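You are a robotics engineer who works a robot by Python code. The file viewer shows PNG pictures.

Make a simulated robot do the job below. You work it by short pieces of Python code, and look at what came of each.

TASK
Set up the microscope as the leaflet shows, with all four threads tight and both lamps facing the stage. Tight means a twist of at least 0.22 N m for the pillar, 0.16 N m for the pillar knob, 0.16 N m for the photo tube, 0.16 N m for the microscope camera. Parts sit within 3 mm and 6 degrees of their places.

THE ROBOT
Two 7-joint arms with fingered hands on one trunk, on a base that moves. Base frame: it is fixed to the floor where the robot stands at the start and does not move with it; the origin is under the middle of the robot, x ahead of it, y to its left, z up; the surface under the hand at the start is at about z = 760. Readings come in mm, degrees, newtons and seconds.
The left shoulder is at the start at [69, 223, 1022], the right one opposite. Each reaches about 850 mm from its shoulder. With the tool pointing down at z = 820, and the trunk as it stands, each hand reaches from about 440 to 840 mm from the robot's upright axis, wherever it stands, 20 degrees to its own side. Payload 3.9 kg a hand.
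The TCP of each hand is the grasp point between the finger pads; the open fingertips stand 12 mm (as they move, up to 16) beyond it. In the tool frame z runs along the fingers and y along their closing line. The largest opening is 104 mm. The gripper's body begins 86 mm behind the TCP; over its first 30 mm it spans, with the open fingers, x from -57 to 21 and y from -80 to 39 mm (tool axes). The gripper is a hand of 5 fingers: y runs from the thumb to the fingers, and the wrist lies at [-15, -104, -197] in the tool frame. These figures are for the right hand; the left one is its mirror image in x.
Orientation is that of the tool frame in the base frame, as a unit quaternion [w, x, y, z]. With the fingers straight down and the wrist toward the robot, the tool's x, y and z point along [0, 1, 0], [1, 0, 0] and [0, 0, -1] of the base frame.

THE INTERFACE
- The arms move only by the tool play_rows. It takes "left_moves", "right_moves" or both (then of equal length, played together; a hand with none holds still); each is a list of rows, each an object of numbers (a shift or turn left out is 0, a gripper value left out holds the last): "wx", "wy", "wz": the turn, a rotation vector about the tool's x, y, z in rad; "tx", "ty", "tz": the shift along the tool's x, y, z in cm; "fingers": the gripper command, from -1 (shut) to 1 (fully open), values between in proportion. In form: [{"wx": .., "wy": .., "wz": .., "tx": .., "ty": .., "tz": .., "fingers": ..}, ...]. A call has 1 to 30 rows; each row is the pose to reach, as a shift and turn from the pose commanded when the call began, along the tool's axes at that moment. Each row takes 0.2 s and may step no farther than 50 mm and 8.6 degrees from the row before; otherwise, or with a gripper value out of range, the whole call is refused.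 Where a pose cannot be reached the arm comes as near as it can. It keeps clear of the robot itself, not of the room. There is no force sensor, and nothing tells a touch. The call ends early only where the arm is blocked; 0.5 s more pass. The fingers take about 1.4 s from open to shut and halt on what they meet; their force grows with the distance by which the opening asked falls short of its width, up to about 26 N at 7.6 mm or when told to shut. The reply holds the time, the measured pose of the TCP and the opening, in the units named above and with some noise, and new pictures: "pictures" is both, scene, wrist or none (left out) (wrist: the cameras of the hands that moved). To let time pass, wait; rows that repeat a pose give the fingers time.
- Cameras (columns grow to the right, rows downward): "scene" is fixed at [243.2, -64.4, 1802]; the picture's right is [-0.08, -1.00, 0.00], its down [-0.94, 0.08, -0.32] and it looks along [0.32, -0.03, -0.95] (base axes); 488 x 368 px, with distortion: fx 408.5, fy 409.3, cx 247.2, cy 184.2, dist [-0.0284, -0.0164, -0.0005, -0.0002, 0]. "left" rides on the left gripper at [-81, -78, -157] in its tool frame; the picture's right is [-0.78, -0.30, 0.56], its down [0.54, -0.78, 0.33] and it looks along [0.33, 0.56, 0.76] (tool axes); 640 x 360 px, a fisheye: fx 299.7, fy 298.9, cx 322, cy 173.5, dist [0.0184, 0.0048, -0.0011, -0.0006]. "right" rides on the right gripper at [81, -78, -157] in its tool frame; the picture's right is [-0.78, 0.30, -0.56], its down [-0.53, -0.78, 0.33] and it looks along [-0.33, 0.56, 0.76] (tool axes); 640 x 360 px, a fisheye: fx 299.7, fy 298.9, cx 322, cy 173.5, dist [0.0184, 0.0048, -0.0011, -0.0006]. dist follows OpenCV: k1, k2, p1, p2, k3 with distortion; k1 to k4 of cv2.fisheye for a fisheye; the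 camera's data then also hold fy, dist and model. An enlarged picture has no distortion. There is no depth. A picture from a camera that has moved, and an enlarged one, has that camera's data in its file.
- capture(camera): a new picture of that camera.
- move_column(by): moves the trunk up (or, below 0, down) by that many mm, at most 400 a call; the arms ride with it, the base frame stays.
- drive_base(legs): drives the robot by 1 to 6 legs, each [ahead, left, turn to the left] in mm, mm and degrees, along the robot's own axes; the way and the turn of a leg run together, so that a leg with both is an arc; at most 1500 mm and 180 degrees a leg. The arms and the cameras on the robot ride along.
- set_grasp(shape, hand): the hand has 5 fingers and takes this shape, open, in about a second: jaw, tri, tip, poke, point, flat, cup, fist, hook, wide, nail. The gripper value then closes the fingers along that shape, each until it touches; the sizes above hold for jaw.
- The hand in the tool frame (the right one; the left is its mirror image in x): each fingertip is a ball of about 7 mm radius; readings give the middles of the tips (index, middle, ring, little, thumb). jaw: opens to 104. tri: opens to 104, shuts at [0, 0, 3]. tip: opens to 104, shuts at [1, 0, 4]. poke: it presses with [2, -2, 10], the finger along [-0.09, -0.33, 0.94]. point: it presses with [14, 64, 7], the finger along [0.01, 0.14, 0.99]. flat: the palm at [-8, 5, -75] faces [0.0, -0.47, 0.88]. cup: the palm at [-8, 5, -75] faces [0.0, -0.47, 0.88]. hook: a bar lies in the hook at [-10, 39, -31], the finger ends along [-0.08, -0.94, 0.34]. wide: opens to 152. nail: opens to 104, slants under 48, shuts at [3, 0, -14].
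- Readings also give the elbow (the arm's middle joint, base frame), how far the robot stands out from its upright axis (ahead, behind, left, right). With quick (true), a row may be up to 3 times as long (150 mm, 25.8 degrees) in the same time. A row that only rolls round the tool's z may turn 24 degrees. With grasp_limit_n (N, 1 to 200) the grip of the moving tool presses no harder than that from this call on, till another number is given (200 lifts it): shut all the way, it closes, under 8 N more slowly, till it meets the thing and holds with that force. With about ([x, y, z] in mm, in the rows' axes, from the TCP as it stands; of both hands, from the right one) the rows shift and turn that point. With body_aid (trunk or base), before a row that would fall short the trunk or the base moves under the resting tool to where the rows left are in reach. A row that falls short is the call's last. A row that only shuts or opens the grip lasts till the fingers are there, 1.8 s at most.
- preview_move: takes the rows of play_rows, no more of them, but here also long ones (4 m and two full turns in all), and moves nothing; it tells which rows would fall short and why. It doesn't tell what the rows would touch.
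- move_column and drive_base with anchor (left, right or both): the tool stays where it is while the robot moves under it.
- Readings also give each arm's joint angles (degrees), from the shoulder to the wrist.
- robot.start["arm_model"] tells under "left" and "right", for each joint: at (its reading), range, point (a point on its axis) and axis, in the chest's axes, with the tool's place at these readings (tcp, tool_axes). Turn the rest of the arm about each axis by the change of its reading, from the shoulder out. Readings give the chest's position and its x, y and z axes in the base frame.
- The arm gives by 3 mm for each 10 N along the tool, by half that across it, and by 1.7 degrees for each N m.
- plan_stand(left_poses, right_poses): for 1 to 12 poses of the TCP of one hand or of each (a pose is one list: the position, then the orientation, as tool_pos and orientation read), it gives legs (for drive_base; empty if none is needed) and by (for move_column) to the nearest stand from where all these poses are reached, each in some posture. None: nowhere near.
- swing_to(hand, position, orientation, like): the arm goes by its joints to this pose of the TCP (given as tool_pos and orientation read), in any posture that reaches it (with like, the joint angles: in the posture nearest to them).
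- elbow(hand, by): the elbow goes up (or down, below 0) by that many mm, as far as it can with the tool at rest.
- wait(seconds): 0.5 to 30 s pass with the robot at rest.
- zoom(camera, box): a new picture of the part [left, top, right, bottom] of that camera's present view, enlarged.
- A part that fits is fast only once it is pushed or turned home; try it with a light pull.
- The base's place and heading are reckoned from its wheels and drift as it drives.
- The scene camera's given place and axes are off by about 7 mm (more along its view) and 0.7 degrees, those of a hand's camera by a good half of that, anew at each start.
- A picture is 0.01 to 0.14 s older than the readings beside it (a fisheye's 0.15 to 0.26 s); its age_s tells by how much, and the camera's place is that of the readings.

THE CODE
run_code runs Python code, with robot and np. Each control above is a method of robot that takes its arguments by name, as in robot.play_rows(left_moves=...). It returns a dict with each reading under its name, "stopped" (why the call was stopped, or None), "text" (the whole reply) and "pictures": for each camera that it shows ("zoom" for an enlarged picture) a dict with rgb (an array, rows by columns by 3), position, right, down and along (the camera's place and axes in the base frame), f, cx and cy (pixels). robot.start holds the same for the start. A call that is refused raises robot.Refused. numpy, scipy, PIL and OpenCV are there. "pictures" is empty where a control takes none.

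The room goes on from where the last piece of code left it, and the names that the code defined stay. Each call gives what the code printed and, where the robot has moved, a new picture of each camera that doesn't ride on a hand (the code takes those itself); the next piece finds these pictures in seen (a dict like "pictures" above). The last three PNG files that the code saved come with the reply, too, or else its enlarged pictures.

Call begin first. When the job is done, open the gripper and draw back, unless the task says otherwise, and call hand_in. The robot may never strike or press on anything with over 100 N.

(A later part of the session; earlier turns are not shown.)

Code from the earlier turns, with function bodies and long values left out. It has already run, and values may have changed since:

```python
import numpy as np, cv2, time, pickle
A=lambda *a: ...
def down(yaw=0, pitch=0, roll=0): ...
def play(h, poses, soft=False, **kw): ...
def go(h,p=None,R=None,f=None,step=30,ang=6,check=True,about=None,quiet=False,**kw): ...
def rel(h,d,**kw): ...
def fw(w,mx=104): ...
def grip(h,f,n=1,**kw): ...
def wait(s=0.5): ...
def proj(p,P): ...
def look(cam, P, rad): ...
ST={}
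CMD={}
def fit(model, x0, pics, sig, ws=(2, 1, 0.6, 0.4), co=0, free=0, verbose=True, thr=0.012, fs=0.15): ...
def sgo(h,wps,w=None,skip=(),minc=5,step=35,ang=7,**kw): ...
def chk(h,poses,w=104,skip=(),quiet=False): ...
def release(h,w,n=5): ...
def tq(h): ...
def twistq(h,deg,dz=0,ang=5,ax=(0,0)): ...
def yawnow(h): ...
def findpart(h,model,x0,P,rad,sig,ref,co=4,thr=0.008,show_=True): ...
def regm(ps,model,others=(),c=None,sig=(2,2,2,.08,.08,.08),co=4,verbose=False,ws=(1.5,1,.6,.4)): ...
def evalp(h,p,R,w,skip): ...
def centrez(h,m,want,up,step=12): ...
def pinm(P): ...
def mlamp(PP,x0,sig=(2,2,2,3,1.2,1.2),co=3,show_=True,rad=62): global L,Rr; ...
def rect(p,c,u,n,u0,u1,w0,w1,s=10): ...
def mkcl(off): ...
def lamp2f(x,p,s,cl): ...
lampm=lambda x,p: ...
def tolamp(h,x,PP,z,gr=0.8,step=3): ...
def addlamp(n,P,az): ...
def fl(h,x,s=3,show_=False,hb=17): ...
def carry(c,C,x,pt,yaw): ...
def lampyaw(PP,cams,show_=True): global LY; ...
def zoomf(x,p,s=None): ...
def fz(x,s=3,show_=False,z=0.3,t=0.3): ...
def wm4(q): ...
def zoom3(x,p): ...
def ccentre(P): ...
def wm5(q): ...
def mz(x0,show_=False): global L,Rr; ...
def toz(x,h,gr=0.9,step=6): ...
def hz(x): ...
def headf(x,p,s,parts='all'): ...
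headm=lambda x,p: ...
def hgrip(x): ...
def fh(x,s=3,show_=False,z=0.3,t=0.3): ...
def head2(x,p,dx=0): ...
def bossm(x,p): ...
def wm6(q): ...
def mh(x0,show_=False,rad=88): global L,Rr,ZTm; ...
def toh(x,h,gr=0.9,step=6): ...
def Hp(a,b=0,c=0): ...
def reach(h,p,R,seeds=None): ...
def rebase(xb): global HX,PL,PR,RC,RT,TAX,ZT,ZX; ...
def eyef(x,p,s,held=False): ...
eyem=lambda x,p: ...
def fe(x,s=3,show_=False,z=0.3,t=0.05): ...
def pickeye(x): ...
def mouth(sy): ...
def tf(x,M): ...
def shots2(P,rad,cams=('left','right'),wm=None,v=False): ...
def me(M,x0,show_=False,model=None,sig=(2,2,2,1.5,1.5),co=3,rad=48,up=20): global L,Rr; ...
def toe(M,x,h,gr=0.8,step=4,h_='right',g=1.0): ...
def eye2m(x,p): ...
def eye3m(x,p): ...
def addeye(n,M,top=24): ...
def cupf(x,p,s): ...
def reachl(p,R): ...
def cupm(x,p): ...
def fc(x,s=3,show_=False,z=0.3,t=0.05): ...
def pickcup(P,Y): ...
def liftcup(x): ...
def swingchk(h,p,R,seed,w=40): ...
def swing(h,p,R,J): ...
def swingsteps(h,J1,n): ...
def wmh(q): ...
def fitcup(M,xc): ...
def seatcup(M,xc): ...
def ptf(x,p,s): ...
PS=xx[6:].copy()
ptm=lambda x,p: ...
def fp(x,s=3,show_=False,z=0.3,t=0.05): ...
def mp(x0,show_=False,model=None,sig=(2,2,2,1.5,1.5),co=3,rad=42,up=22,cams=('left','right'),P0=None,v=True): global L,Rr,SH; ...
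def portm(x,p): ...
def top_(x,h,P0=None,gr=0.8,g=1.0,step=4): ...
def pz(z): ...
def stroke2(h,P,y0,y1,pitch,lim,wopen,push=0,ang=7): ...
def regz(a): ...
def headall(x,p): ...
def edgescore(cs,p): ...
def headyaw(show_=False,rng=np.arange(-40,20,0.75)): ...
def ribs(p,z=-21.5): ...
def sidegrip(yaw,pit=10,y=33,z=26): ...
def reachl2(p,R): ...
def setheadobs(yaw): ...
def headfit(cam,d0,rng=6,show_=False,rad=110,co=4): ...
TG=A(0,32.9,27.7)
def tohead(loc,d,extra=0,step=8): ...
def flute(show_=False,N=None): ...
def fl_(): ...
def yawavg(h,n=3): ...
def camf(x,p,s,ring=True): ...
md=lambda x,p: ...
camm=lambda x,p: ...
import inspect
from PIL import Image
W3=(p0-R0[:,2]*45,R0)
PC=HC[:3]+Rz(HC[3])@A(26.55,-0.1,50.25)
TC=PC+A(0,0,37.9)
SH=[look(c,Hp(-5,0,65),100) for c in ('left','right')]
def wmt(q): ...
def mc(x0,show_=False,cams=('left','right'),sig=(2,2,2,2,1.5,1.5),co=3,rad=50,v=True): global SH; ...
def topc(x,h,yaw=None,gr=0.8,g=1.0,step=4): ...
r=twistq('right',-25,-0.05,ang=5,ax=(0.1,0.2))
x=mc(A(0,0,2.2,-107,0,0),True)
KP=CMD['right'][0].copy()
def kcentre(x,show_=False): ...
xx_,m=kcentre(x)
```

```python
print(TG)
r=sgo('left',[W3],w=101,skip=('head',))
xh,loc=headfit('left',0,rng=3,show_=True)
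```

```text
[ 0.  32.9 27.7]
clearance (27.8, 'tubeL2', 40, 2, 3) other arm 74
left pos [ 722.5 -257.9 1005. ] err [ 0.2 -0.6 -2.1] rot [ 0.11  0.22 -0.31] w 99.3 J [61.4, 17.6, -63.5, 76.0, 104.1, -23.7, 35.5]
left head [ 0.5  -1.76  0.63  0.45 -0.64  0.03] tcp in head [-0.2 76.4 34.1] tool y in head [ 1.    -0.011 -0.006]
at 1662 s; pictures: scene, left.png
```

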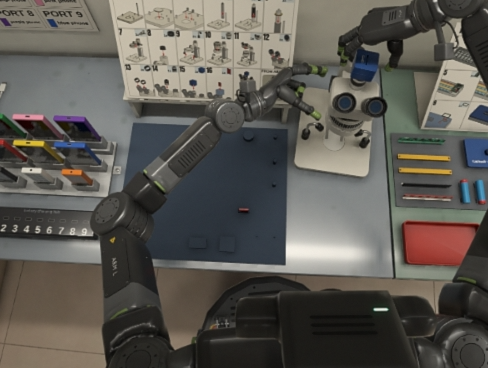

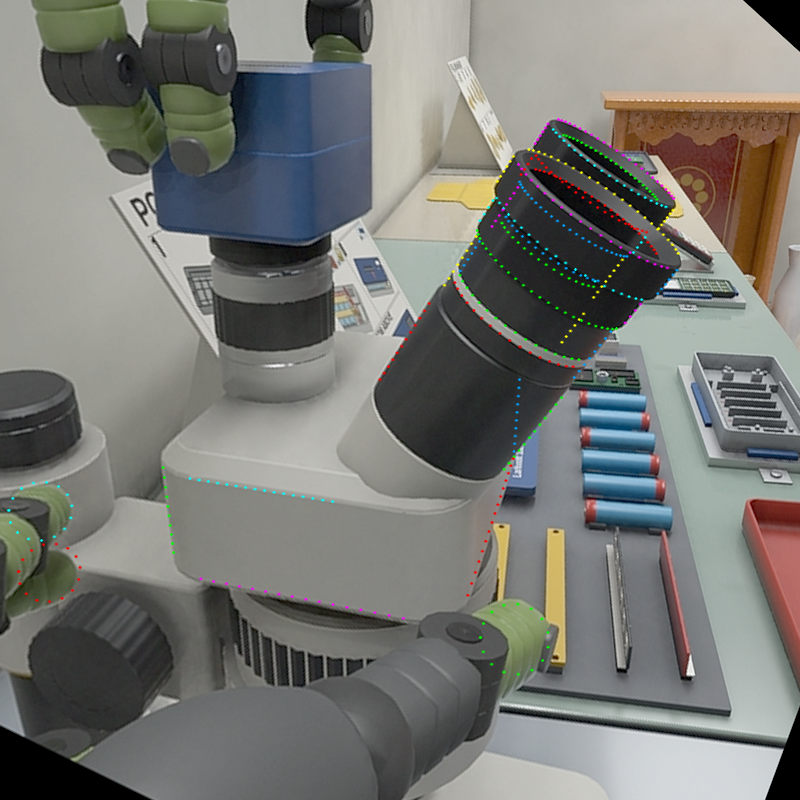

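```python
tohead(loc,xh[3],extra=16)
xh,loc=headfit('left',0.4,rng=1.5)
tohead(loc,xh[3],extra=0)
xh,loc=headfit('left',0.4,rng=1.5)
if np.linalg.norm((TG-loc)[:1])>0.7 or np.linalg.norm(TG-loc)>2:
    tohead(loc,xh[3],extra=0); xh,loc=headfit('left',0.4,rng=1.5)
grip('left',-1,n=3,grasp_limit_n=15)
xh,loc=headfit('left',0.4,rng=1.5,show_=True)
```

```text
left pos [ 715.8 -283.9 1000.4] err [-0.6  0.6 -3.7] rot [ 0.23  0.32 -0.3 ] w 99.3 J [63.3, 15.2, -67.7, 75.2, 101.8, -20.1, 39.6]
left head [-0.27 -1.22 -0.24  0.41 -0.68  0.03] tcp in head [ 0.2 48.6 33. ] tool y in head [ 1.    -0.011 -0.004]
left pos [ 712.5 -299.7  998.5] err [-0.1  0.  -0.3] rot [ 0.09  0.1  -0.21] w 99.3 J [63.5, 13.6, -68.9, 74.6, 100.0, -18.5, 41.3]
left head [ 0.92 -1.72  0.37  0.35 -0.67  0.1 ] tcp in head [-0.4 34.  27.4] tool y in head [ 1.    -0.01  -0.002]
left width 83.0 tips [[-7.9, 45.5, 4.4], [9.6, 45.3, 4.4], [25.2, -7.1, -62.7], [35.9, -7.1, -67.6], [0.0, -49.1, 3.6]]
left head [ 0.72 -1.62  0.44  1.05 -0.8   0.14] tcp in head [ 0.6 34.4 27.4] tool y in head [ 1.    -0.021 -0.002]
at 1669 s; pictures: scene, left.png
```

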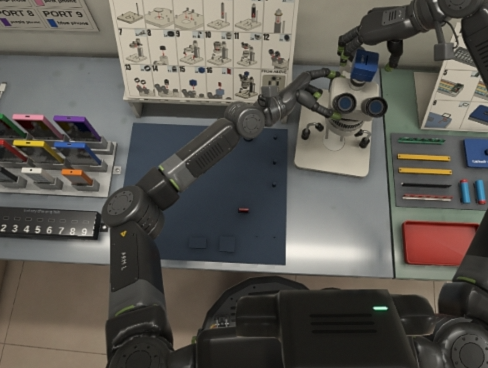

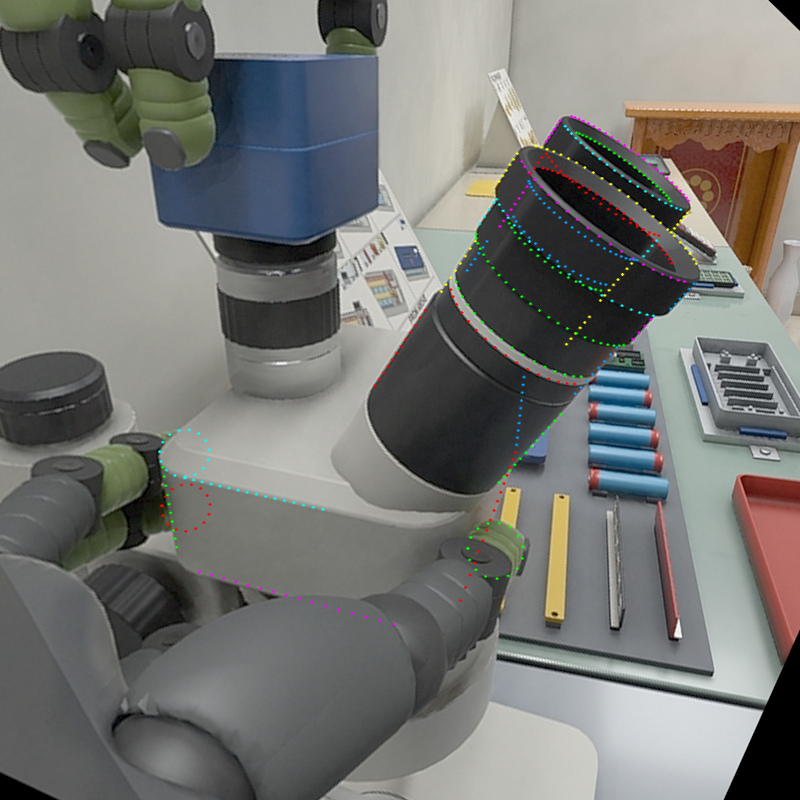

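```python
KP=A(729.4,-339.0,TC[2]+41.0)
print(chk('right',[(KP,down(y)) for y in (-20,0,20,45,73)],w=76,skip=('port',)))
KY=-107.0; KH=2.5
def kmeas(show_=False):
    global KY,KH
    x=mc(A(-0.3,0,KH,KY,0,0),show_,cams=('left',),sig=(0.3,0.3,1,3,0.2,0.2),v=False,co=3); KY=x[3]; KH=x[2]; return x.round(2)
def kstroke(deg=90,push=1.5,lim=14,y0=None,wopen=76,pitch=0.8):
    global KY
    y0=(KY-30)%90+30 if y0 is None else y0
    P=A(KP[0],KP[1],TC[2]+KH+38.6)
    go('right',P,down(y0),ang=8.4,check=False,quiet=True)
    grip('right',-1,n=2,grasp_limit_n=lim)
    if push: rel('right',A(0,0,-push),quiet=True)
    r=twistq('right',-deg,-pitch*deg/360,ang=6,ax=(0,0.2)); a=yawnow('right'); t=A(ST['r']['right_fingertips'])
    if push: rel('right',A(0,0,push),quiet=True)
    c,C=CMD['right']; w0=ST['r']['right_gripper_width']; play('right',[(c,C,fw(w)) for w in (w0,wopen,wopen)])
    k0=KY; KY-=deg; x=kmeas()
    print('stroke from',round(y0,1),'lag',a.round(2),'tips',t[0],t[1],t[4],'-> cam',x,'turned',round(k0-KY,1))
print(kmeas())
for k in range(3): kstroke()
print(kmeas(True))
```

```text
clearance (18.3, 'cupR0', 40, 1, 5) other arm 68
(18.3, 'cupR0', 40, 1, 5)
[  -0.2     0.05    1.82 -107.82    0.04    0.05]
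right width 41.6 tips [[8.3, 27.9, 3.7], [-9.5, 30.0, 4.5], [-24.5, -7.0, -61.8], [-36.2, -7.1, -66.8], [-0.5, -27.3, 2.8]]
stroke from 72.2 lag [-0.03 -0.  ] tips [ 9.2 27.1  4.7] [-8.8 28.   4.2] [  0.  -27.4   2.4] -> cam [  -0.19    0.11    1.77 -198.22    0.04    0.07] turned 90.4
right width 40.7 tips [[8.9, 27.0, 3.7], [-7.8, 28.3, 4.3], [-24.7, -8.0, -63.0], [-35.8, -6.8, -67.7], [-0.1, -27.9, 3.4]]
stroke from 71.8 lag [-0.08 -0.01] tips [ 8.7 26.7  3.8] [-8.6 26.8  3.8] [  0.8 -29.8   3.3] -> cam [  -0.15    0.04    1.33 -288.28    0.07    0.01] turned 90.1
right width 39.1 tips [[9.4, 27.2, 4.4], [-8.3, 27.8, 4.2], [-25.1, -6.4, -61.7], [-35.9, -7.4, -68.5], [-0.2, -27.7, 3.0]]
stroke from 71.7 lag [-0.03  0.05] tips [ 9.4 27.2  4.4] [-8.3 27.8  4.2] [ -0.2 -29.1   2.8] -> cam [  -0.17    0.13    1.38 -377.88    0.06    0.09] turned 89.6
fit [ 0.11 -0.18  0.11 -0.05 -0.16  0.02] med [0.11, 0.1] n [411, 154] 
left [ 1.4  -1.45  1.04 -0.07 -0.63  0.05]
[  -0.18    0.14    1.39 -377.85    0.06    0.1 ]
at 1703 s; pictures: scene, a.png
```

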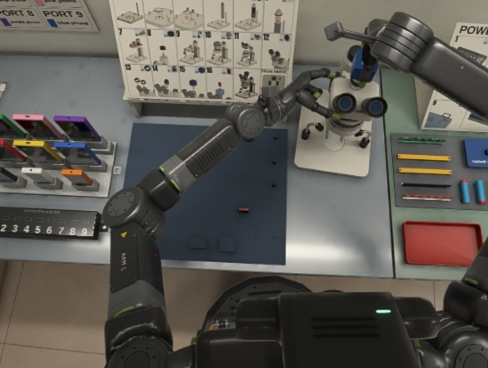

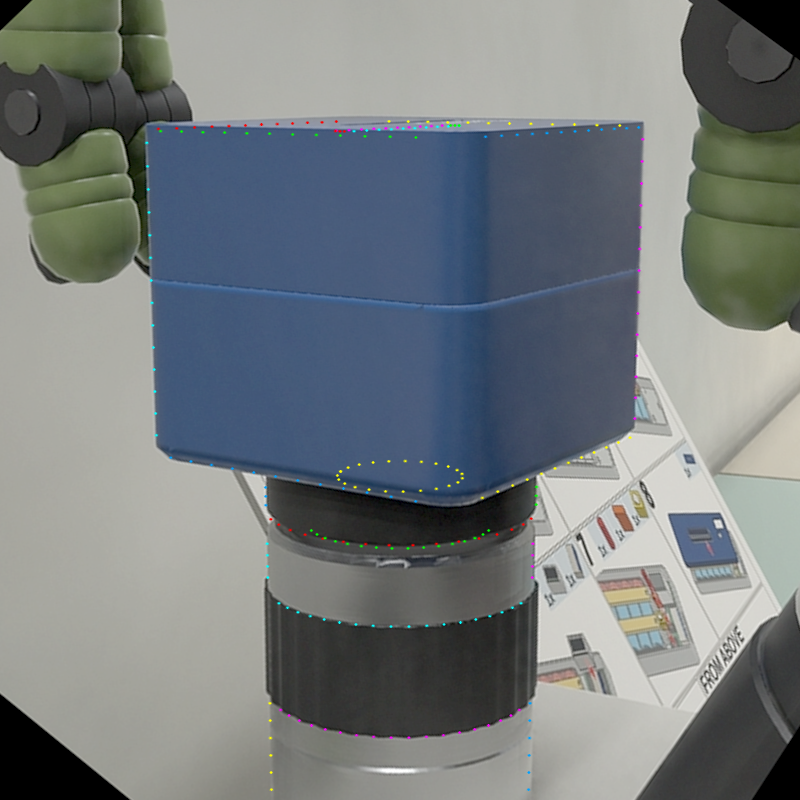

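```python
def kfine(p=None):
    p=SH[0] if p is None else p
    xt=fit(lambda x,q:ptm(np.r_[PC+x,0,0],q)[:],A(0,0,0),[p],[0.5,0.1,1],verbose=False,ws=(1,.6,.4),thr=0.006)
    def f(x,q):
        cs=camm(np.r_[TC+x[:3],x[3],0,0],q); return cs[8:]
    xk=fit(f,A(xt[0],xt[1],KH+xt[2],KY),[p],[0.5,0.1,1,2],verbose=False,ws=(1,.6,.4),thr=0.006)
    return (xk[2]-xt[2]).round(2),xk[3].round(1)
print(kfine())
for k in range(3):
    kstroke(); print('fine',kfine())
```

```text
(np.float64(1.14), np.float64(-378.2))
right width 40.1 tips [[8.7, 28.5, 4.7], [-8.9, 28.1, 4.0], [-25.0, -6.1, -61.7], [-35.7, -7.8, -66.4], [0.2, -28.1, 2.8]]
stroke from 72.2 lag [-0.03  0.03] tips [ 9.2 27.5  4.3] [-8.8 26.4  2.9] [  0.9 -28.    3. ] -> cam [  -0.13    0.04    0.95 -468.83    0.06    0.  ] turned 91.0
fine (np.float64(1.02), np.float64(-469.1))
right width 40.9 tips [[8.9, 27.7, 3.9], [-8.9, 27.5, 4.1], [-24.7, -7.2, -63.5], [-34.6, -7.9, -67.2], [-0.1, -28.3, 3.1]]
stroke from 71.2 lag [0.09 0.19] tips [ 8.9 27.7  3.9] [-8.9 27.2  3.8] [  0.1 -29.7   3.5] -> cam [  -0.17    0.13    1.02 -558.72    0.03    0.08] turned 89.9
fine (np.float64(0.85), np.float64(-559.0))
right width 39.9 tips [[9.1, 26.4, 4.3], [-8.9, 27.8, 4.3], [-24.7, -7.1, -62.8], [-36.4, -7.3, -69.1], [-0.2, -28.1, 3.2]]
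stroke from 71.3 lag [0.13 0.07] tips [ 9.1 26.4  4.3] [-9.1 26.4  4.6] [ -0.3 -28.7   3.4] -> cam [  -0.14    0.03    0.53 -648.64    0.07   -0.02] turned 89.9
fine (np.float64(0.63), np.float64(-648.6))
at 1740 s; pictures: scene, 3233_zoom.png, 3244_zoom.png, 3245_zoom.png
```

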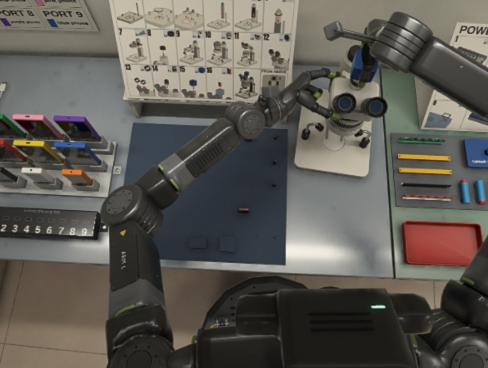

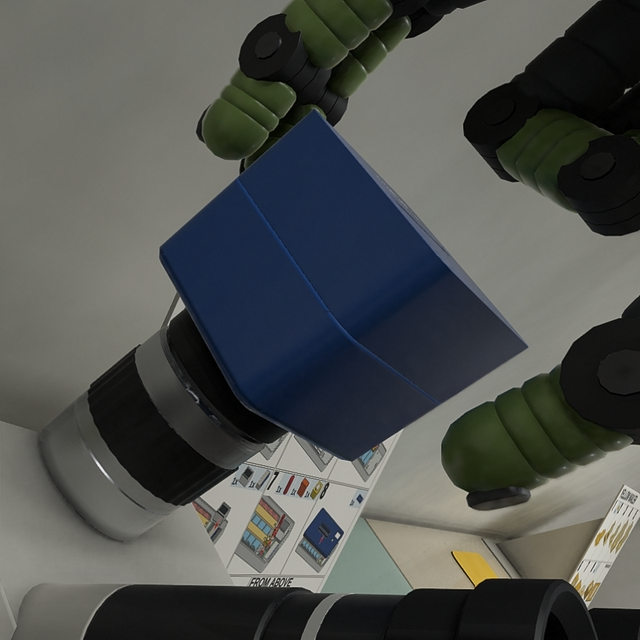

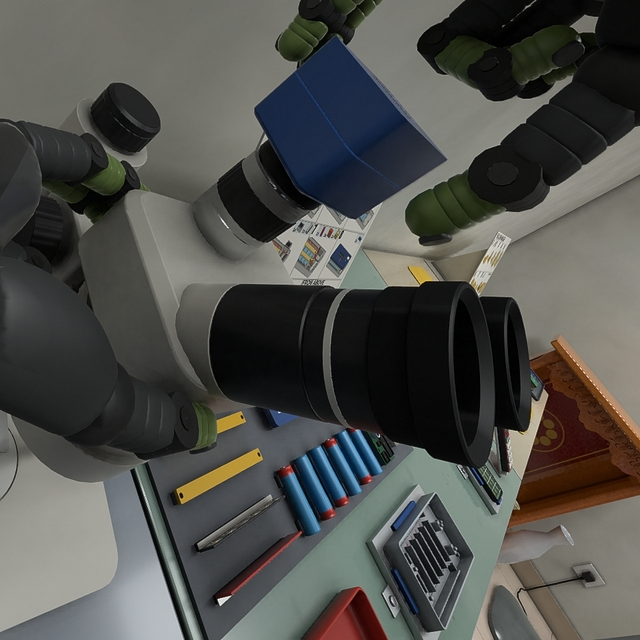

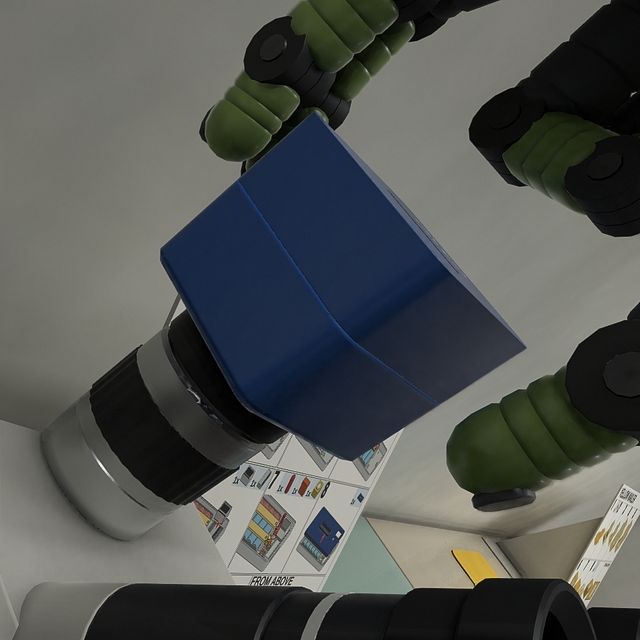

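```python
def kyaw():
    p=look('right',TC+A(0,0,35),55)
    x=fit(camm,np.r_[TC+A(0,0,KH),KY,0,0],[p],[2,2,1.5,4,0.5,0.5],co=5,thr=0.008,verbose=False)
    return x[3]
def kopen(wopen=76):
    c,C=CMD['right']; w0=ST['r']['right_gripper_width']; play('right',[(c,C,fw(w)) for w in (w0,wopen,wopen)])
def kturn(deg=90,st=22.5,lim=14,y0=None):
    global KY
    y0=(KY-30)%90+30 if y0 is None else y0
    P=A(KP[0],KP[1],TC[2]+KH+38.6)
    go('right',P,down(y0),ang=8.4,check=False,quiet=True)
    grip('right',-1,n=2,grasp_limit_n=lim); b=yawnow('right').mean(); res=False
    for k in range(int(round(deg/st))):
        twistq('right',-st,-0.8*st/360,ang=6,ax=(0,0.2)); a=yawnow('right').mean(); t=A(ST['r']['right_fingertips']); k0=KY; KY-=st; KY=kyaw()
        print('   cam yaw %.1f turned %.1f lag %.2f'%(KY,k0-KY,a-b),t[0],t[1],t[4])
        if k0-KY<st-2.5 or a-b>0.3: res=True; break
    kopen(); x=kmeas(); print('->',x,kfine()); return res
for k in range(3):
    if kturn(90,30): break
```

```text
right width 40.5 tips [[9.1, 27.3, 3.7], [-8.8, 26.4, 4.1], [-24.6, -7.1, -62.2], [-35.6, -6.9, -67.8], [0.0, -29.8, 3.6]]
   cam yaw -675.6 turned 27.0 lag -0.10 [ 9.2 25.7  4.4] [-8.1 26.6  3.7] [ -0.7 -28.3   2.6]
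-> [  -0.24    0.01    0.68 -674.9    -0.02   -0.  ] (np.float64(0.61), np.float64(-674.9))
at 1749 s; pictures: scene, 3252_zoom.png, 3255_zoom.png, 3256_zoom.png
```

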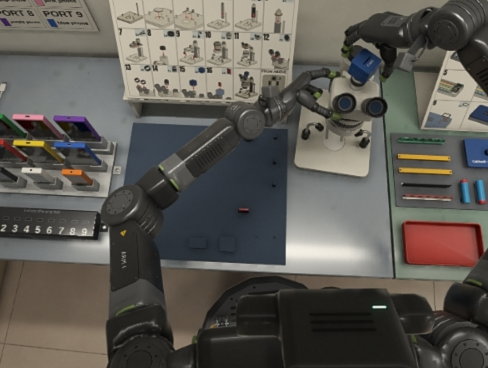

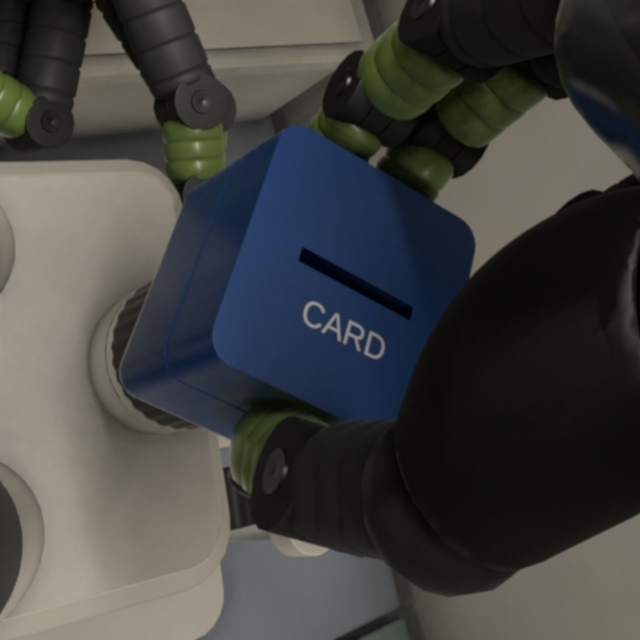

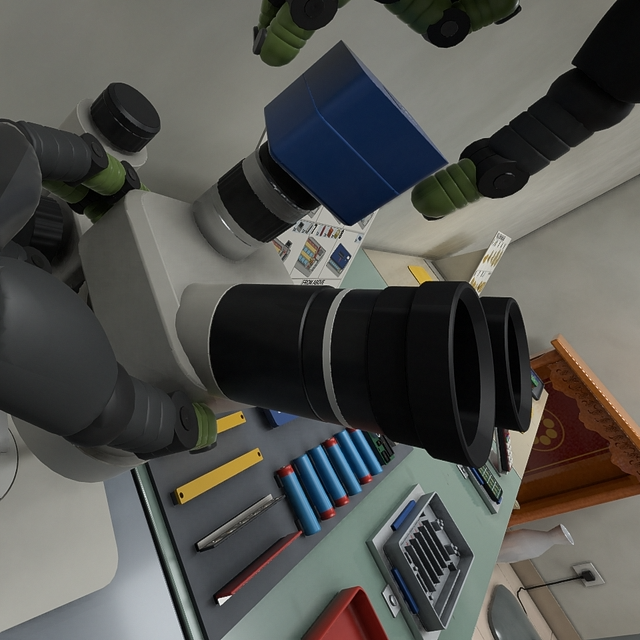

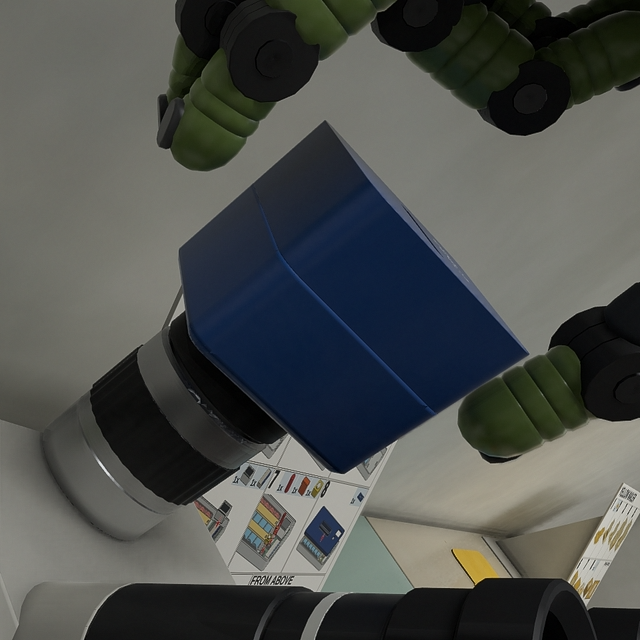

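```python
def kturn(deg=90,st=22.5,lim=14,y0=None):
    global KY
    y0=(KY-30)%90+30 if y0 is None else y0
    P=A(KP[0],KP[1],TC[2]+KH+38.6)
    go('right',P,down(y0),ang=8.4,check=False,quiet=True)
    grip('right',-1,n=2,grasp_limit_n=lim); b=yawnow('right').mean(); res=False; KY=kyaw()
    for k in range(int(round(deg/st))):
        twistq('right',-st,-0.8*st/360,ang=6,ax=(0,0.2)); a=yawnow('right').mean(); t=A(ST['r']['right_fingertips']); k0=KY; KY-=st; KY=kyaw()
        print('   cam yaw %.1f turned %.1f lag %.2f'%(KY,k0-KY,a-b),t[0],t[1],t[4])
        if k0-KY<st-4 or a-b>0.3: res=True; break
    kopen(); x=kmeas(); print('->',x,kfine()); return res
for k in range(3):
    if kturn(90,30): break
```

```text
right width 38.8 tips [[9.6, 26.2, 3.1], [-8.9, 25.7, 4.4], [-24.8, -7.2, -60.1], [-34.9, -8.1, -64.8], [0.5, -29.8, 3.0]]
   cam yaw -705.2 turned 29.1 lag -0.20 [ 9.6 26.2  3.1] [-8.6 26.   4.7] [ -1.5 -29.1   3.3]
   cam yaw -735.9 turned 30.7 lag -0.56 [ 9.6 26.2  3.1] [-8.6 26.   4.7] [  0.  -29.8   2.9]
   cam yaw -766.0 turned 30.1 lag -0.35 [ 9.6 26.2  3.1] [-8.6 26.   4.7] [  0.  -29.8   2.9]
-> [  -0.26   -0.05    0.23 -764.24   -0.02   -0.04] (np.float64(0.28), np.float64(-764.3))
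right width 39.7 tips [[8.9, 28.1, 4.2], [-8.4, 28.2, 4.7], [-24.1, -7.2, -61.6], [-35.7, -7.7, -66.8], [0.0, -28.5, 2.8]]
   cam yaw -794.6 turned 28.9 lag -0.19 [ 8.5 26.3  3.8] [-9.4 27.3  3.6] [ -1.5 -29.    3.3]
   cam yaw -824.7 turned 30.1 lag -0.12 [ 8.5 26.3  3.8] [-9.4 27.3  3.6] [ -1.5 -29.    3.3]
   cam yaw -854.5 turned 29.8 lag -0.11 [ 8.5 26.3  3.8] [-9.4 27.3  3.6] [ -1.5 -29.    3.3]
-> [  -0.23    0.12    0.96 -853.81    0.02    0.03] (np.float64(0.09), np.float64(-853.1))
right width 40.4 tips [[8.5, 28.1, 3.8], [-8.7, 28.6, 3.6], [-24.6, -7.1, -58.7], [-36.2, -7.4, -65.5], [0.1, -27.9, 3.1]]
   cam yaw -883.5 turned 29.1 lag -0.10 [ 7.8 26.8  4.4] [-9.2 26.7  3.5] [ -1.4 -29.    3.3]
   cam yaw -913.1 turned 29.5 lag -0.03 [ 7.8 26.8  4.4] [-9.2 26.7  3.5] [ -1.4 -29.    3.3]
   cam yaw -944.0 turned 31.0 lag -0.18 [ 7.8 26.8  4.4] [-9.2 26.7  3.5] [  0.3 -29.    2.8]
-> [  -0.23   -0.07   -0.23 -942.49    0.01   -0.07] (np.float64(-0.13), np.float64(-942.5))
at 1782 s; pictures: scene, 3304_zoom.png, 3307_zoom.png, 3308_zoom.png
```

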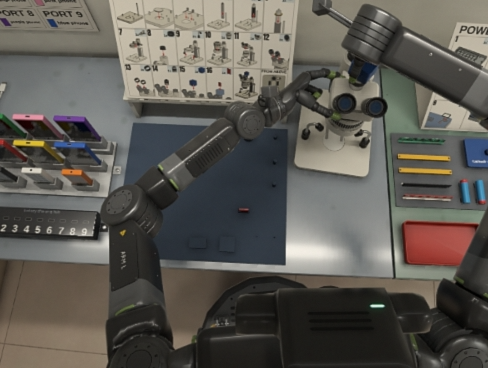

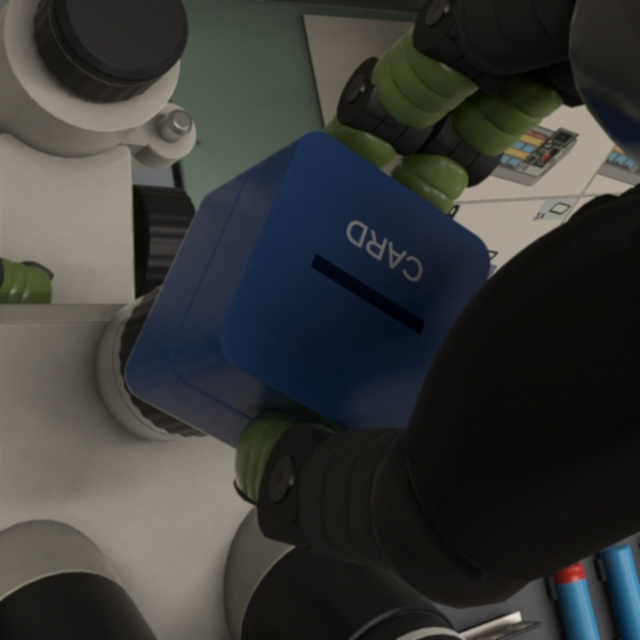

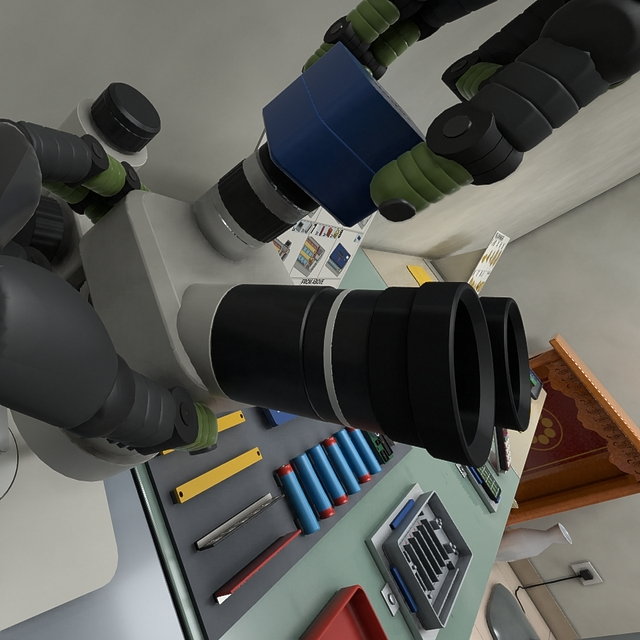

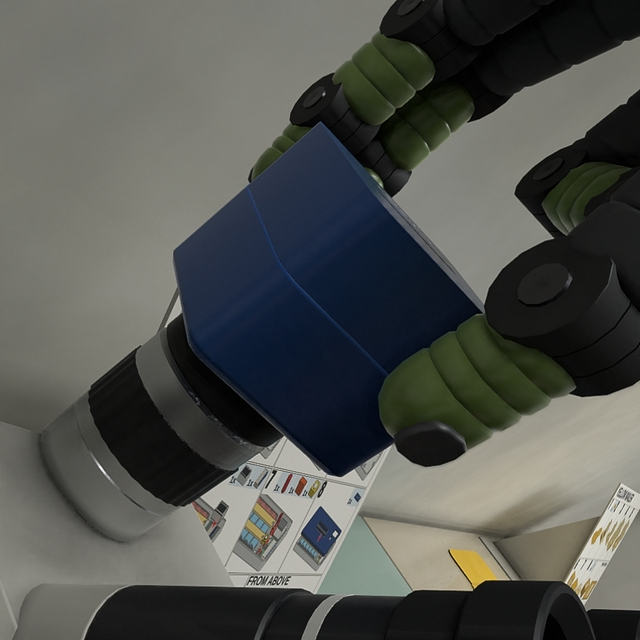

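```python
if not kturn(60,15):
    kturn(75,12.5)
```

```text
right width 39.2 tips [[9.0, 27.0, 3.5], [-8.3, 27.2, 3.5], [-25.5, -7.5, -61.0], [-35.9, -8.3, -66.9], [0.5, -28.9, 2.9]]
   cam yaw -957.5 turned 13.7 lag -0.02 [ 9.  27.   3.5] [-8.3 27.2  3.5] [  0.5 -28.9   2.9]
   cam yaw -972.7 turned 15.2 lag 0.12 [ 9.  27.   3.5] [-8.3 27.2  3.5] [  1.1 -29.2   3.4]
   cam yaw -988.7 turned 16.1 lag 0.16 [ 9.  27.   3.5] [-8.3 27.2  3.5] [  1.1 -29.2   3.4]
   cam yaw -1003.1 turned 14.4 lag 0.25 [ 9.  27.   3.5] [-9.4 26.2  4.2] [  1.1 -29.2   3.4]
-> [   -0.15    -0.07    -0.37 -1004.53     0.04    -0.07] (np.float64(-0.18), np.float64(-1004.5))
right width 39.4 tips [[8.5, 26.8, 3.6], [-9.6, 26.3, 3.7], [-25.2, -7.5, -62.6], [-36.0, -6.1, -68.2], [0.0, -28.5, 3.2]]
   cam yaw -1015.7 turned 12.4 lag 0.04 [ 8.5 26.8  3.6] [-9.6 26.3  3.7] [  0.  -28.5   3.2]
   cam yaw -1027.8 turned 12.1 lag 0.19 [ 8.5 26.8  3.6] [-9.6 26.3  3.7] [  0.  -28.5   3.2]
   cam yaw -1040.2 turned 12.4 lag 0.11 [ 8.5 26.8  3.6] [-9.6 26.3  3.7] [  0.  -28.5   3.2]
   cam yaw -1051.8 turned 11.6 lag 0.07 [ 9.  27.4  4.3] [-9.6 26.3  3.7] [  0.  -28.5   3.2]
   cam yaw -1061.7 turned 9.8 lag 0.26 [ 9.6 25.8  4.1] [-7.3 28.5  4. ] [ -1.2 -29.    3.3]
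   cam yaw -1073.7 turned 12.1 lag 0.53 [ 9.4 27.3  3.8] [-7.3 28.5  4. ] [ -1.  -28.1   3.3]
-> [   -0.25     0.11     0.53 -1073.86    -0.03     0.05] (np.float64(-0.22), np.float64(-1074.0))
at 1809 s; pictures: scene, 3351_zoom.png, 3354_zoom.png, 3355_zoom.png
```

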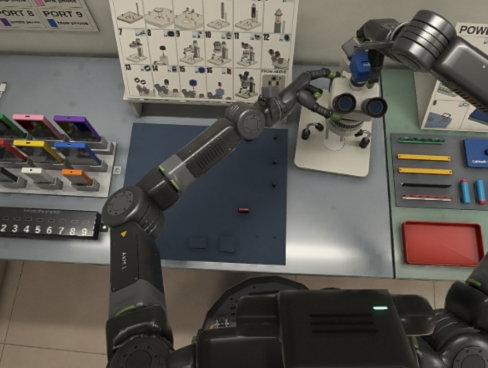

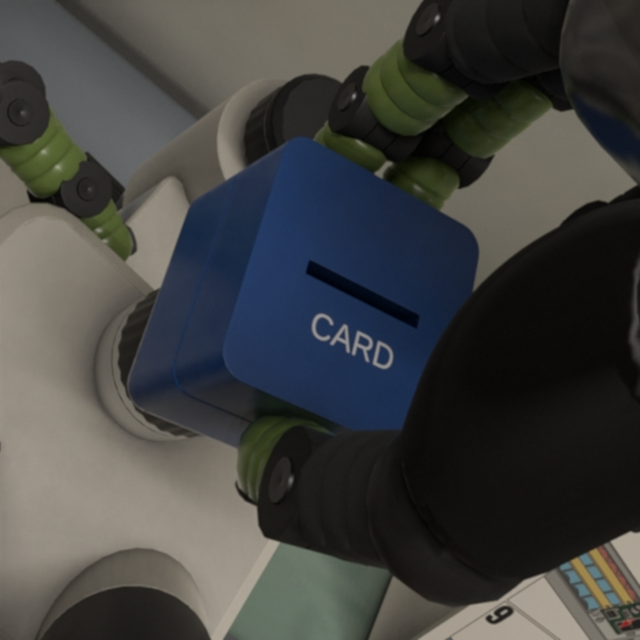

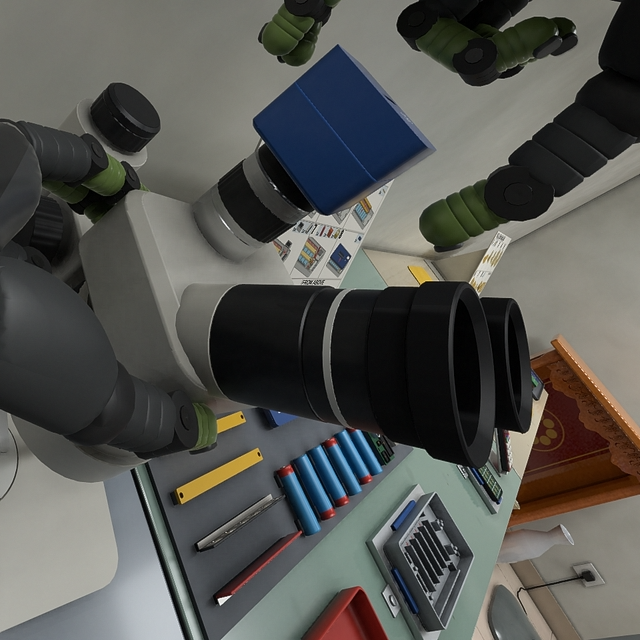

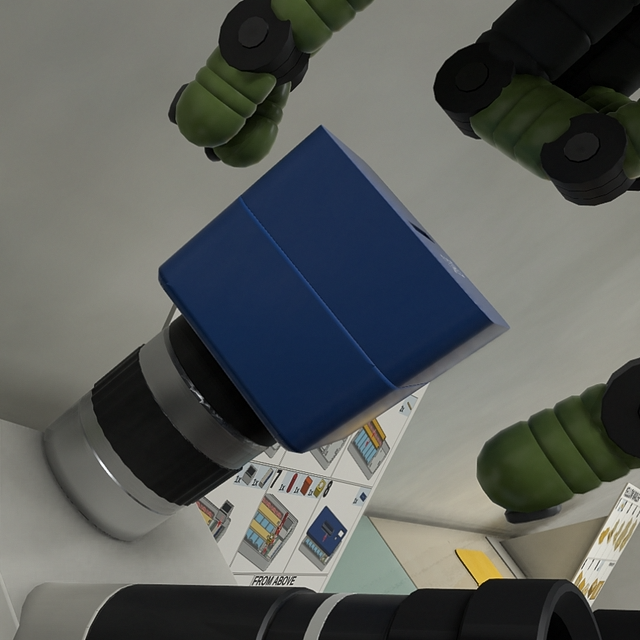

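```python
KH=-0.2
grip('left',-1,n=2,grasp_limit_n=200)
xh,loc=headfit('left',1,rng=1.5)
go('right',A(KP[0],KP[1],TC[2]+38.4),down(6),check=False)
xx_,m=kcentre(A(0,0,KH,KY,0,0)); centrez('right',m,(0,0.2,3.3),0); xx_,m=kcentre(A(0,0,KH,KY,0,0)); print(xx_[3:])
f0=yawavg('right')
grip('right',-1,n=3,grasp_limit_n=20); b=yawavg('right'); KY=kyaw(); print('free',round(f0,2),'gripped',round(b,2),'cam',round(KY,1))
for k in range(3):
    twistq('right',-4,0,ang=2,ax=(0,0.2)); a=yawavg('right',2); k0=KY; KY-=3; KY=kyaw(); t=A(ST['r']['right_fingertips'])
    print('cam yaw %.1f turned %.1f lag %.2f'%(KY,k0-KY,a-f0),t[0],t[1],t[4])
xh,loc=headfit('left',1,rng=1.5)
```

```text
left width 82.4 tips [[-8.7, 43.9, 3.0], [9.2, 45.1, 4.6], [26.2, -4.1, -65.7], [36.7, -5.4, -71.4], [-0.7, -49.9, 4.2]]
left head [-0.03 -2.28  1.71  0.56 -0.62  0.14] tcp in head [ 1.2 34.3 27.6] tool y in head [ 1.    -0.008 -0.002]
right pos [ 727.4 -339.6 1098.2] err [-2.  -0.6  0.6] rot [ 0.08  0.09 -0.16] w 78.3 J [114.5, 45.8, -97.0, 93.9, 79.9, -70.7, 45.8]
fit [  728.26  -338.06  1059.72 -1073.58    -0.47     0.08] med [0.04] n [112] 
in tool [ 1.  -0.1  2.9] tips [[8.7, 44.8, 5.4], [-8.4, 45.6, 4.3], [-0.4, -46.1, 3.4]]
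right pos [ 727.2 -338.7 1099.1] err [-1.8 -0.7  1.1] rot [ 0.08  0.09 -0.32] w 78.3 J [114.6, 45.7, -96.9, 94.0, 79.9, -70.9, 45.9]
fit [  727.39  -339.34  1058.84 -1073.58    -0.5      0.05] med [0.04] n [112] 
in tool [-0.   0.3  3.4] tips [[8.7, 44.8, 5.4], [-8.4, 45.6, 4.3], [-0.4, -46.1, 3.4]]
[-1073.5844    -0.4962     0.0502]
right width 42.3 tips [[8.7, 27.8, 3.8], [-9.4, 28.3, 3.3], [-25.3, -6.4, -57.5], [-35.6, -9.0, -63.3], [0.4, -27.5, 3.4]]
free -0.33 gripped -0.35 cam -1073.6
cam yaw -1073.7 turned 0.1 lag 0.80 [ 8.7 26.2  4.1] [-8.6 27.9  2.8] [ -0.9 -28.4   3. ]
cam yaw -1074.3 turned 0.6 lag 1.00 [ 8.8 25.5  3.7] [-9.9 27.8  3.8] [ -2.  -28.    3.1]
cam yaw -1074.7 turned 0.4 lag 1.49 [10.6 26.1  4.7] [-8.7 28.8  4.5] [ -0.6 -27.2   3.2]
left head [-0.88 -2.    1.58 -0.39 -0.69  0.07] tcp in head [ 1.  34.1 27.8] tool y in head [ 1.     0.002 -0.002]
at 1824 s; pictures: scene, 3392_zoom.png, 3398_zoom.png, 3400_zoom.png
```

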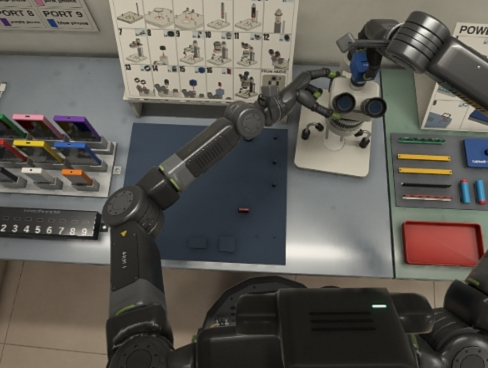

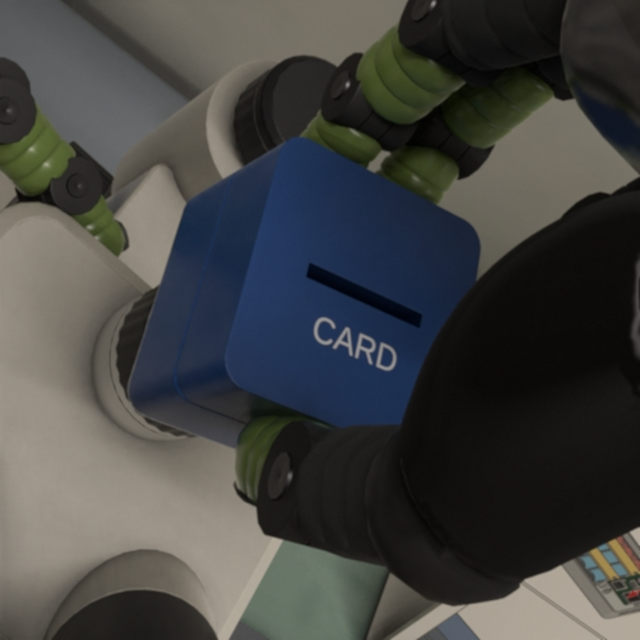

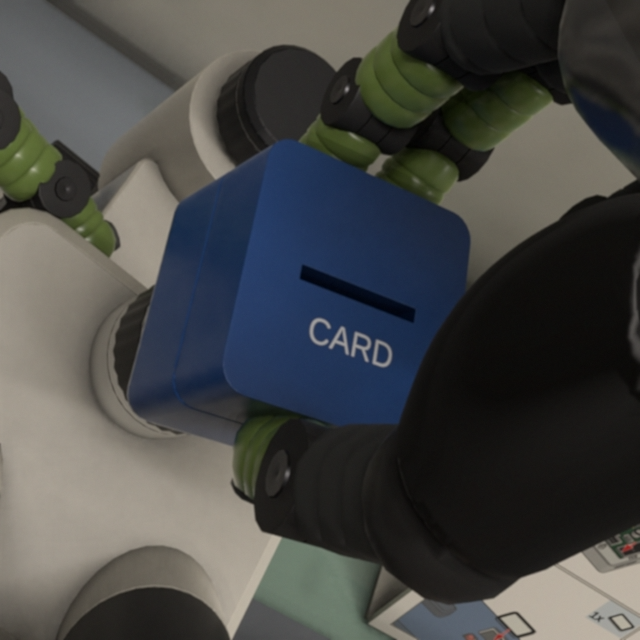

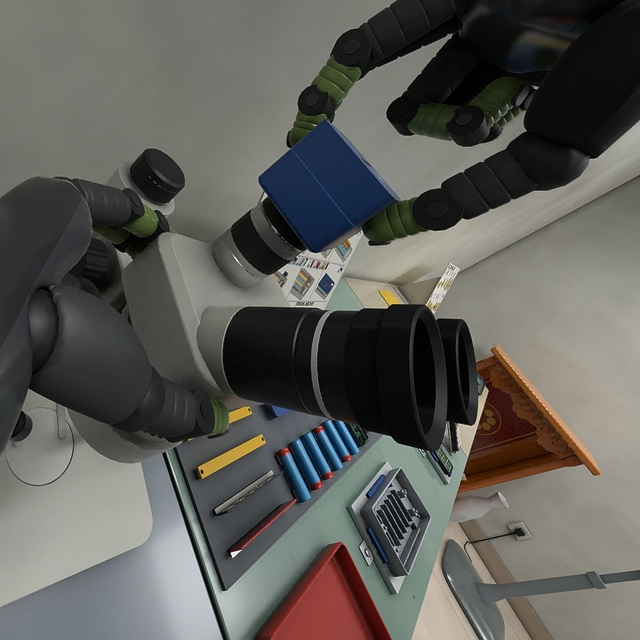

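```python
kopen(); print('free lag',round(yawavg('right'),2))
print(kmeas(),kfine()); xh,loc=headfit('left',0,rng=1.5)
print(PS)
import cv2
def unwrap(p,r=17.0,z0=5,z1=47,a0=30,a1=180,res=0.25):
    ang=np.arange(a0,a1,res); zs=np.arange(z1,z0,-0.08)
    P=np.stack([PC[0]+r*np.cos(np.radians(ang))[None,:]+0*zs[:,None],PC[1]+r*np.sin(np.radians(ang))[None,:]+0*zs[:,None],PC[2]+zs[:,None]+0*ang[None,:]],-1)
    uv=proj(p,P.reshape(-1,3)).reshape(len(zs),len(ang),2).astype(np.float32)
    return cv2.remap(p['rgb'],uv[...,0],uv[...,1],cv2.INTER_CUBIC)
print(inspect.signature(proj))
def tubepic():
    wait(0.5); a=look('left',Hp(-10,0,55),100); b=look('left',PC+A(0,0,24),30)
    regm([a,b],wmt,c=Hp(-10,0,60),sig=(2.5,2.5,2.5,.15,.15,.15),ws=(2,1.4,1,.6,.4))
    xt=fit(lambda x,q:ptm(np.r_[PC+x,0,0],q)[:],A(0,0,0),[b],[0.5,0.1,1],verbose=False,ws=(1,.6,.4),thr=0.006); b['o']=b['o']-xt
    return unwrap(b)
U0=tubepic(); Image.fromarray((255*(U0/255.)**0.5).astype(np.uint8)).resize((1200,1050)).save('a.png')
```

```text
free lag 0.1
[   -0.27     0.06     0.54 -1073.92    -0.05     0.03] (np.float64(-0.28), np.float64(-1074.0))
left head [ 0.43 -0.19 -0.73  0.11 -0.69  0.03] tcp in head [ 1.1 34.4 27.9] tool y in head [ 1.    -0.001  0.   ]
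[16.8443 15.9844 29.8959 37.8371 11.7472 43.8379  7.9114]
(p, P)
at 1828 s; pictures: scene, a.png
```

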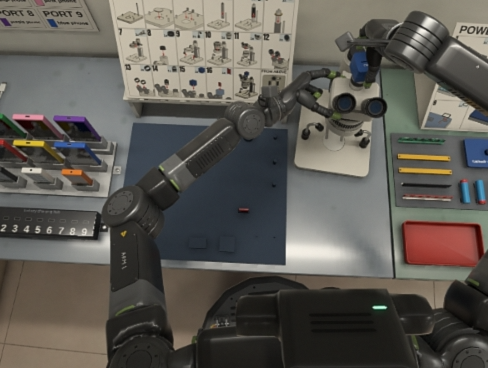

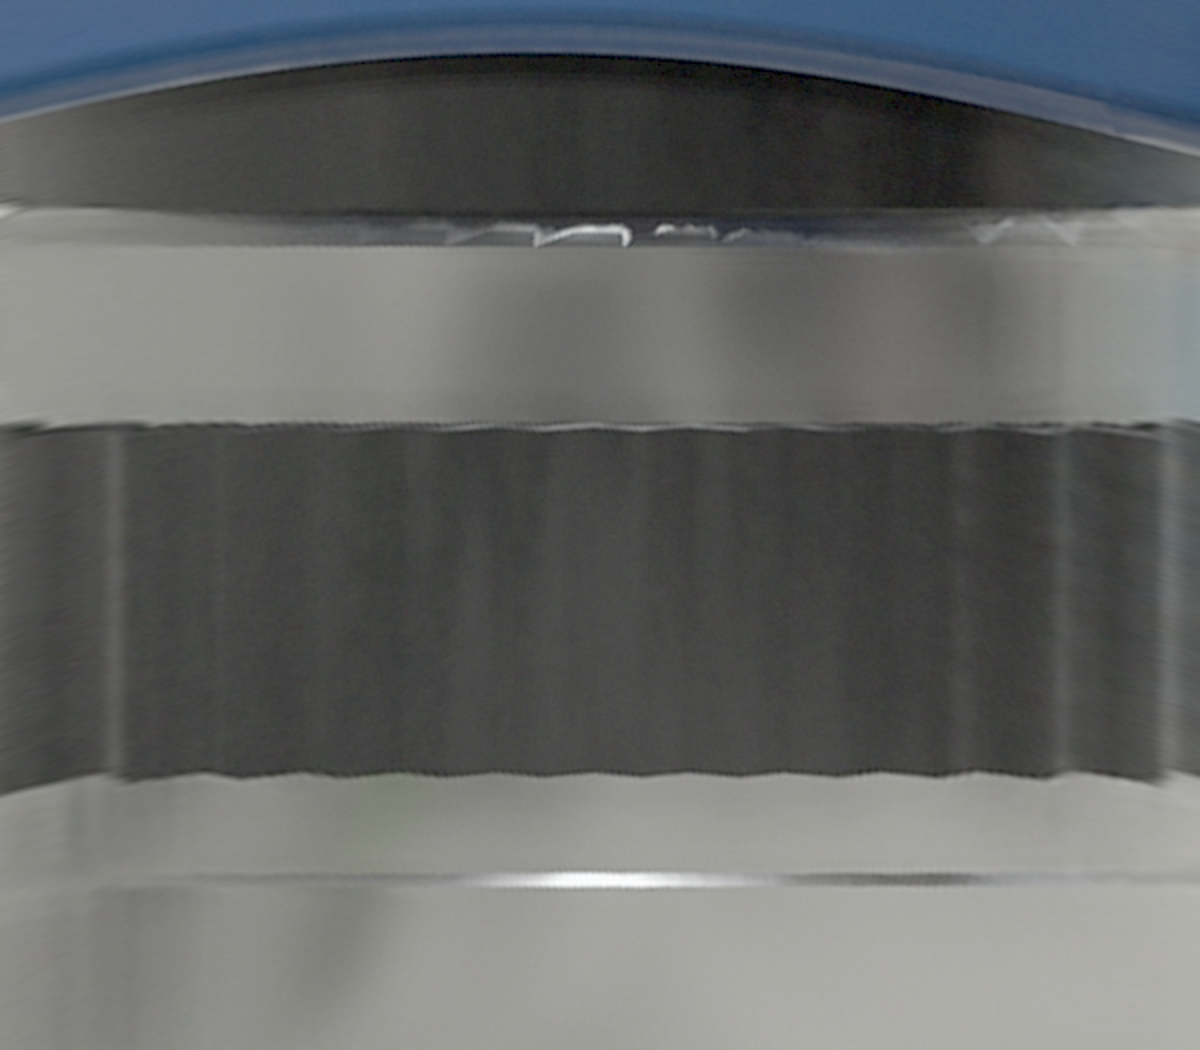

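```python
def ribphase(U):
    g=U.astype(float).mean(2); zs=np.arange(47,5,-0.08); i0=np.argmin(abs(zs-17.2)); i1=np.argmin(abs(zs-14.8))
    s=g[i0:i1]; lo=s[:4].mean(0); hi=s[-4:].mean(0); e=((s-lo)/(hi-lo)).sum(0)
    ang=np.arange(30,180,0.25); k=(ang>52)&(ang<160); e=e[k]; ang=ang[k]
    best=[]
    for N in (28,30,32):
        M=np.c_[np.cos(np.radians(N*ang)),np.sin(np.radians(N*ang)),np.vander((ang-105)/50,5)]; c=np.linalg.lstsq(M,e,rcond=None)[0]; best.append((np.hypot(*c[:2]),N,c))
    am,N,c=best[1]
    return round((np.degrees(np.arctan2(c[1],c[0]))/N)%(360/N),2),[round(b[0],2) for b in best]
print(ribphase(U0),ribphase(tubepic()))
KH=-0.2
go('right',A(KP[0],KP[1],TC[2]+38.4),down(6),check=False)
xx_,m=kcentre(A(0,0,KH,KY,0,0)); centrez('right',m,(0,0.2,3.3),0); xx_,m=kcentre(A(0,0,KH,KY,0,0))
f0=yawavg('right')
grip('right',-1,n=3,grasp_limit_n=22); KY=kyaw(); print('free',round(f0,2),'cam',round(KY,1)); K0=KY
for k in range(6):
    twistq('right',3,0,ang=1.5,ax=(0,0.2)); a=yawavg('right',2); k0=KY; KY+=1; KY=kyaw(); t=A(ST['r']['right_fingertips'])
    print('hand +%d cam yaw %.1f turned %.1f lag %.2f'%(3*k+3,KY,KY-k0,a-f0),'ribs',ribphase(tubepic()),t[0],t[1],t[4])
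    if KY-K0>3.5: break
xh,loc=headfit('left',1,rng=3)
```

```text
(np.float64(8.13), [np.float64(0.53), np.float64(0.84), np.float64(0.3)]) (np.float64(8.16), [np.float64(0.54), np.float64(0.85), np.float64(0.3)])
right pos [ 728.4 -339.7 1099.7] err [-1.  -0.7  2.1] rot [0.24 0.09 0.  ] w 77.1 J [113.7, 45.8, -95.6, 93.7, 79.7, -71.4, 45.3]
fit [  727.44  -339.09  1059.12 -1074.04    -0.45     0.04] med [0.04] n [112] 
in tool [ 0.9 -0.8  3.2] tips [[9.0, 45.0, 3.9], [-9.0, 44.9, 4.4], [-0.2, -46.2, 3.4]]
right pos [ 728.5 -337.8 1098.6] err [0.1 0.4 0.9] rot [0.08 0.09 0.  ] w 77.1 J [113.7, 45.8, -95.7, 94.1, 79.5, -71.5, 45.7]
fit [  727.77  -338.68  1060.2  -1073.92    -0.48    -0.  ] med [0.05] n [108] 
in tool [-0.4  0.5  2.8] tips [[9.0, 45.0, 3.9], [-9.0, 44.9, 4.4], [-0.2, -46.2, 3.4]]
right width 36.8 tips [[9.4, 27.3, 4.2], [-7.9, 27.1, 4.0], [-25.2, -6.2, -63.9], [-35.5, -6.9, -69.4], [-0.1, -28.4, 3.2]]
free -0.05 cam -1074.0
hand +3 cam yaw -1073.7 turned 0.2 lag -0.42 ribs (np.float64(8.3), [np.float64(0.53), np.float64(0.82), np.float64(0.3)]) [ 9.4 27.3  4.2] [-8.9 26.7  4. ] [  2.3 -28.2   2.8]
hand +6 cam yaw -1071.8 turned 1.9 lag -0.67 ribs (np.float64(9.06), [np.float64(0.45), np.float64(0.83), np.float64(0.33)]) [ 9.4 27.3  4.2] [-8.9 26.7  4. ] [  1.1 -27.4   2.4]
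hand +9 cam yaw -1066.7 turned 5.1 lag -0.39 ribs (np.float64(10.68), [np.float64(0.45), np.float64(0.88), np.float64(0.34)]) [ 9.4 27.3  4.2] [-8.9 26.7  4. ] [  0.4 -27.7   2.7]
left head [-0.66 -0.79  0.16  0.44 -0.61 -0.1 ] tcp in head [ 1.5 34.3 27.6] tool y in head [ 1.    -0.004 -0.001]
at 1843 s; pictures: scene, 3461_zoom.png, 3462_zoom.png, 3464_zoom.png
```

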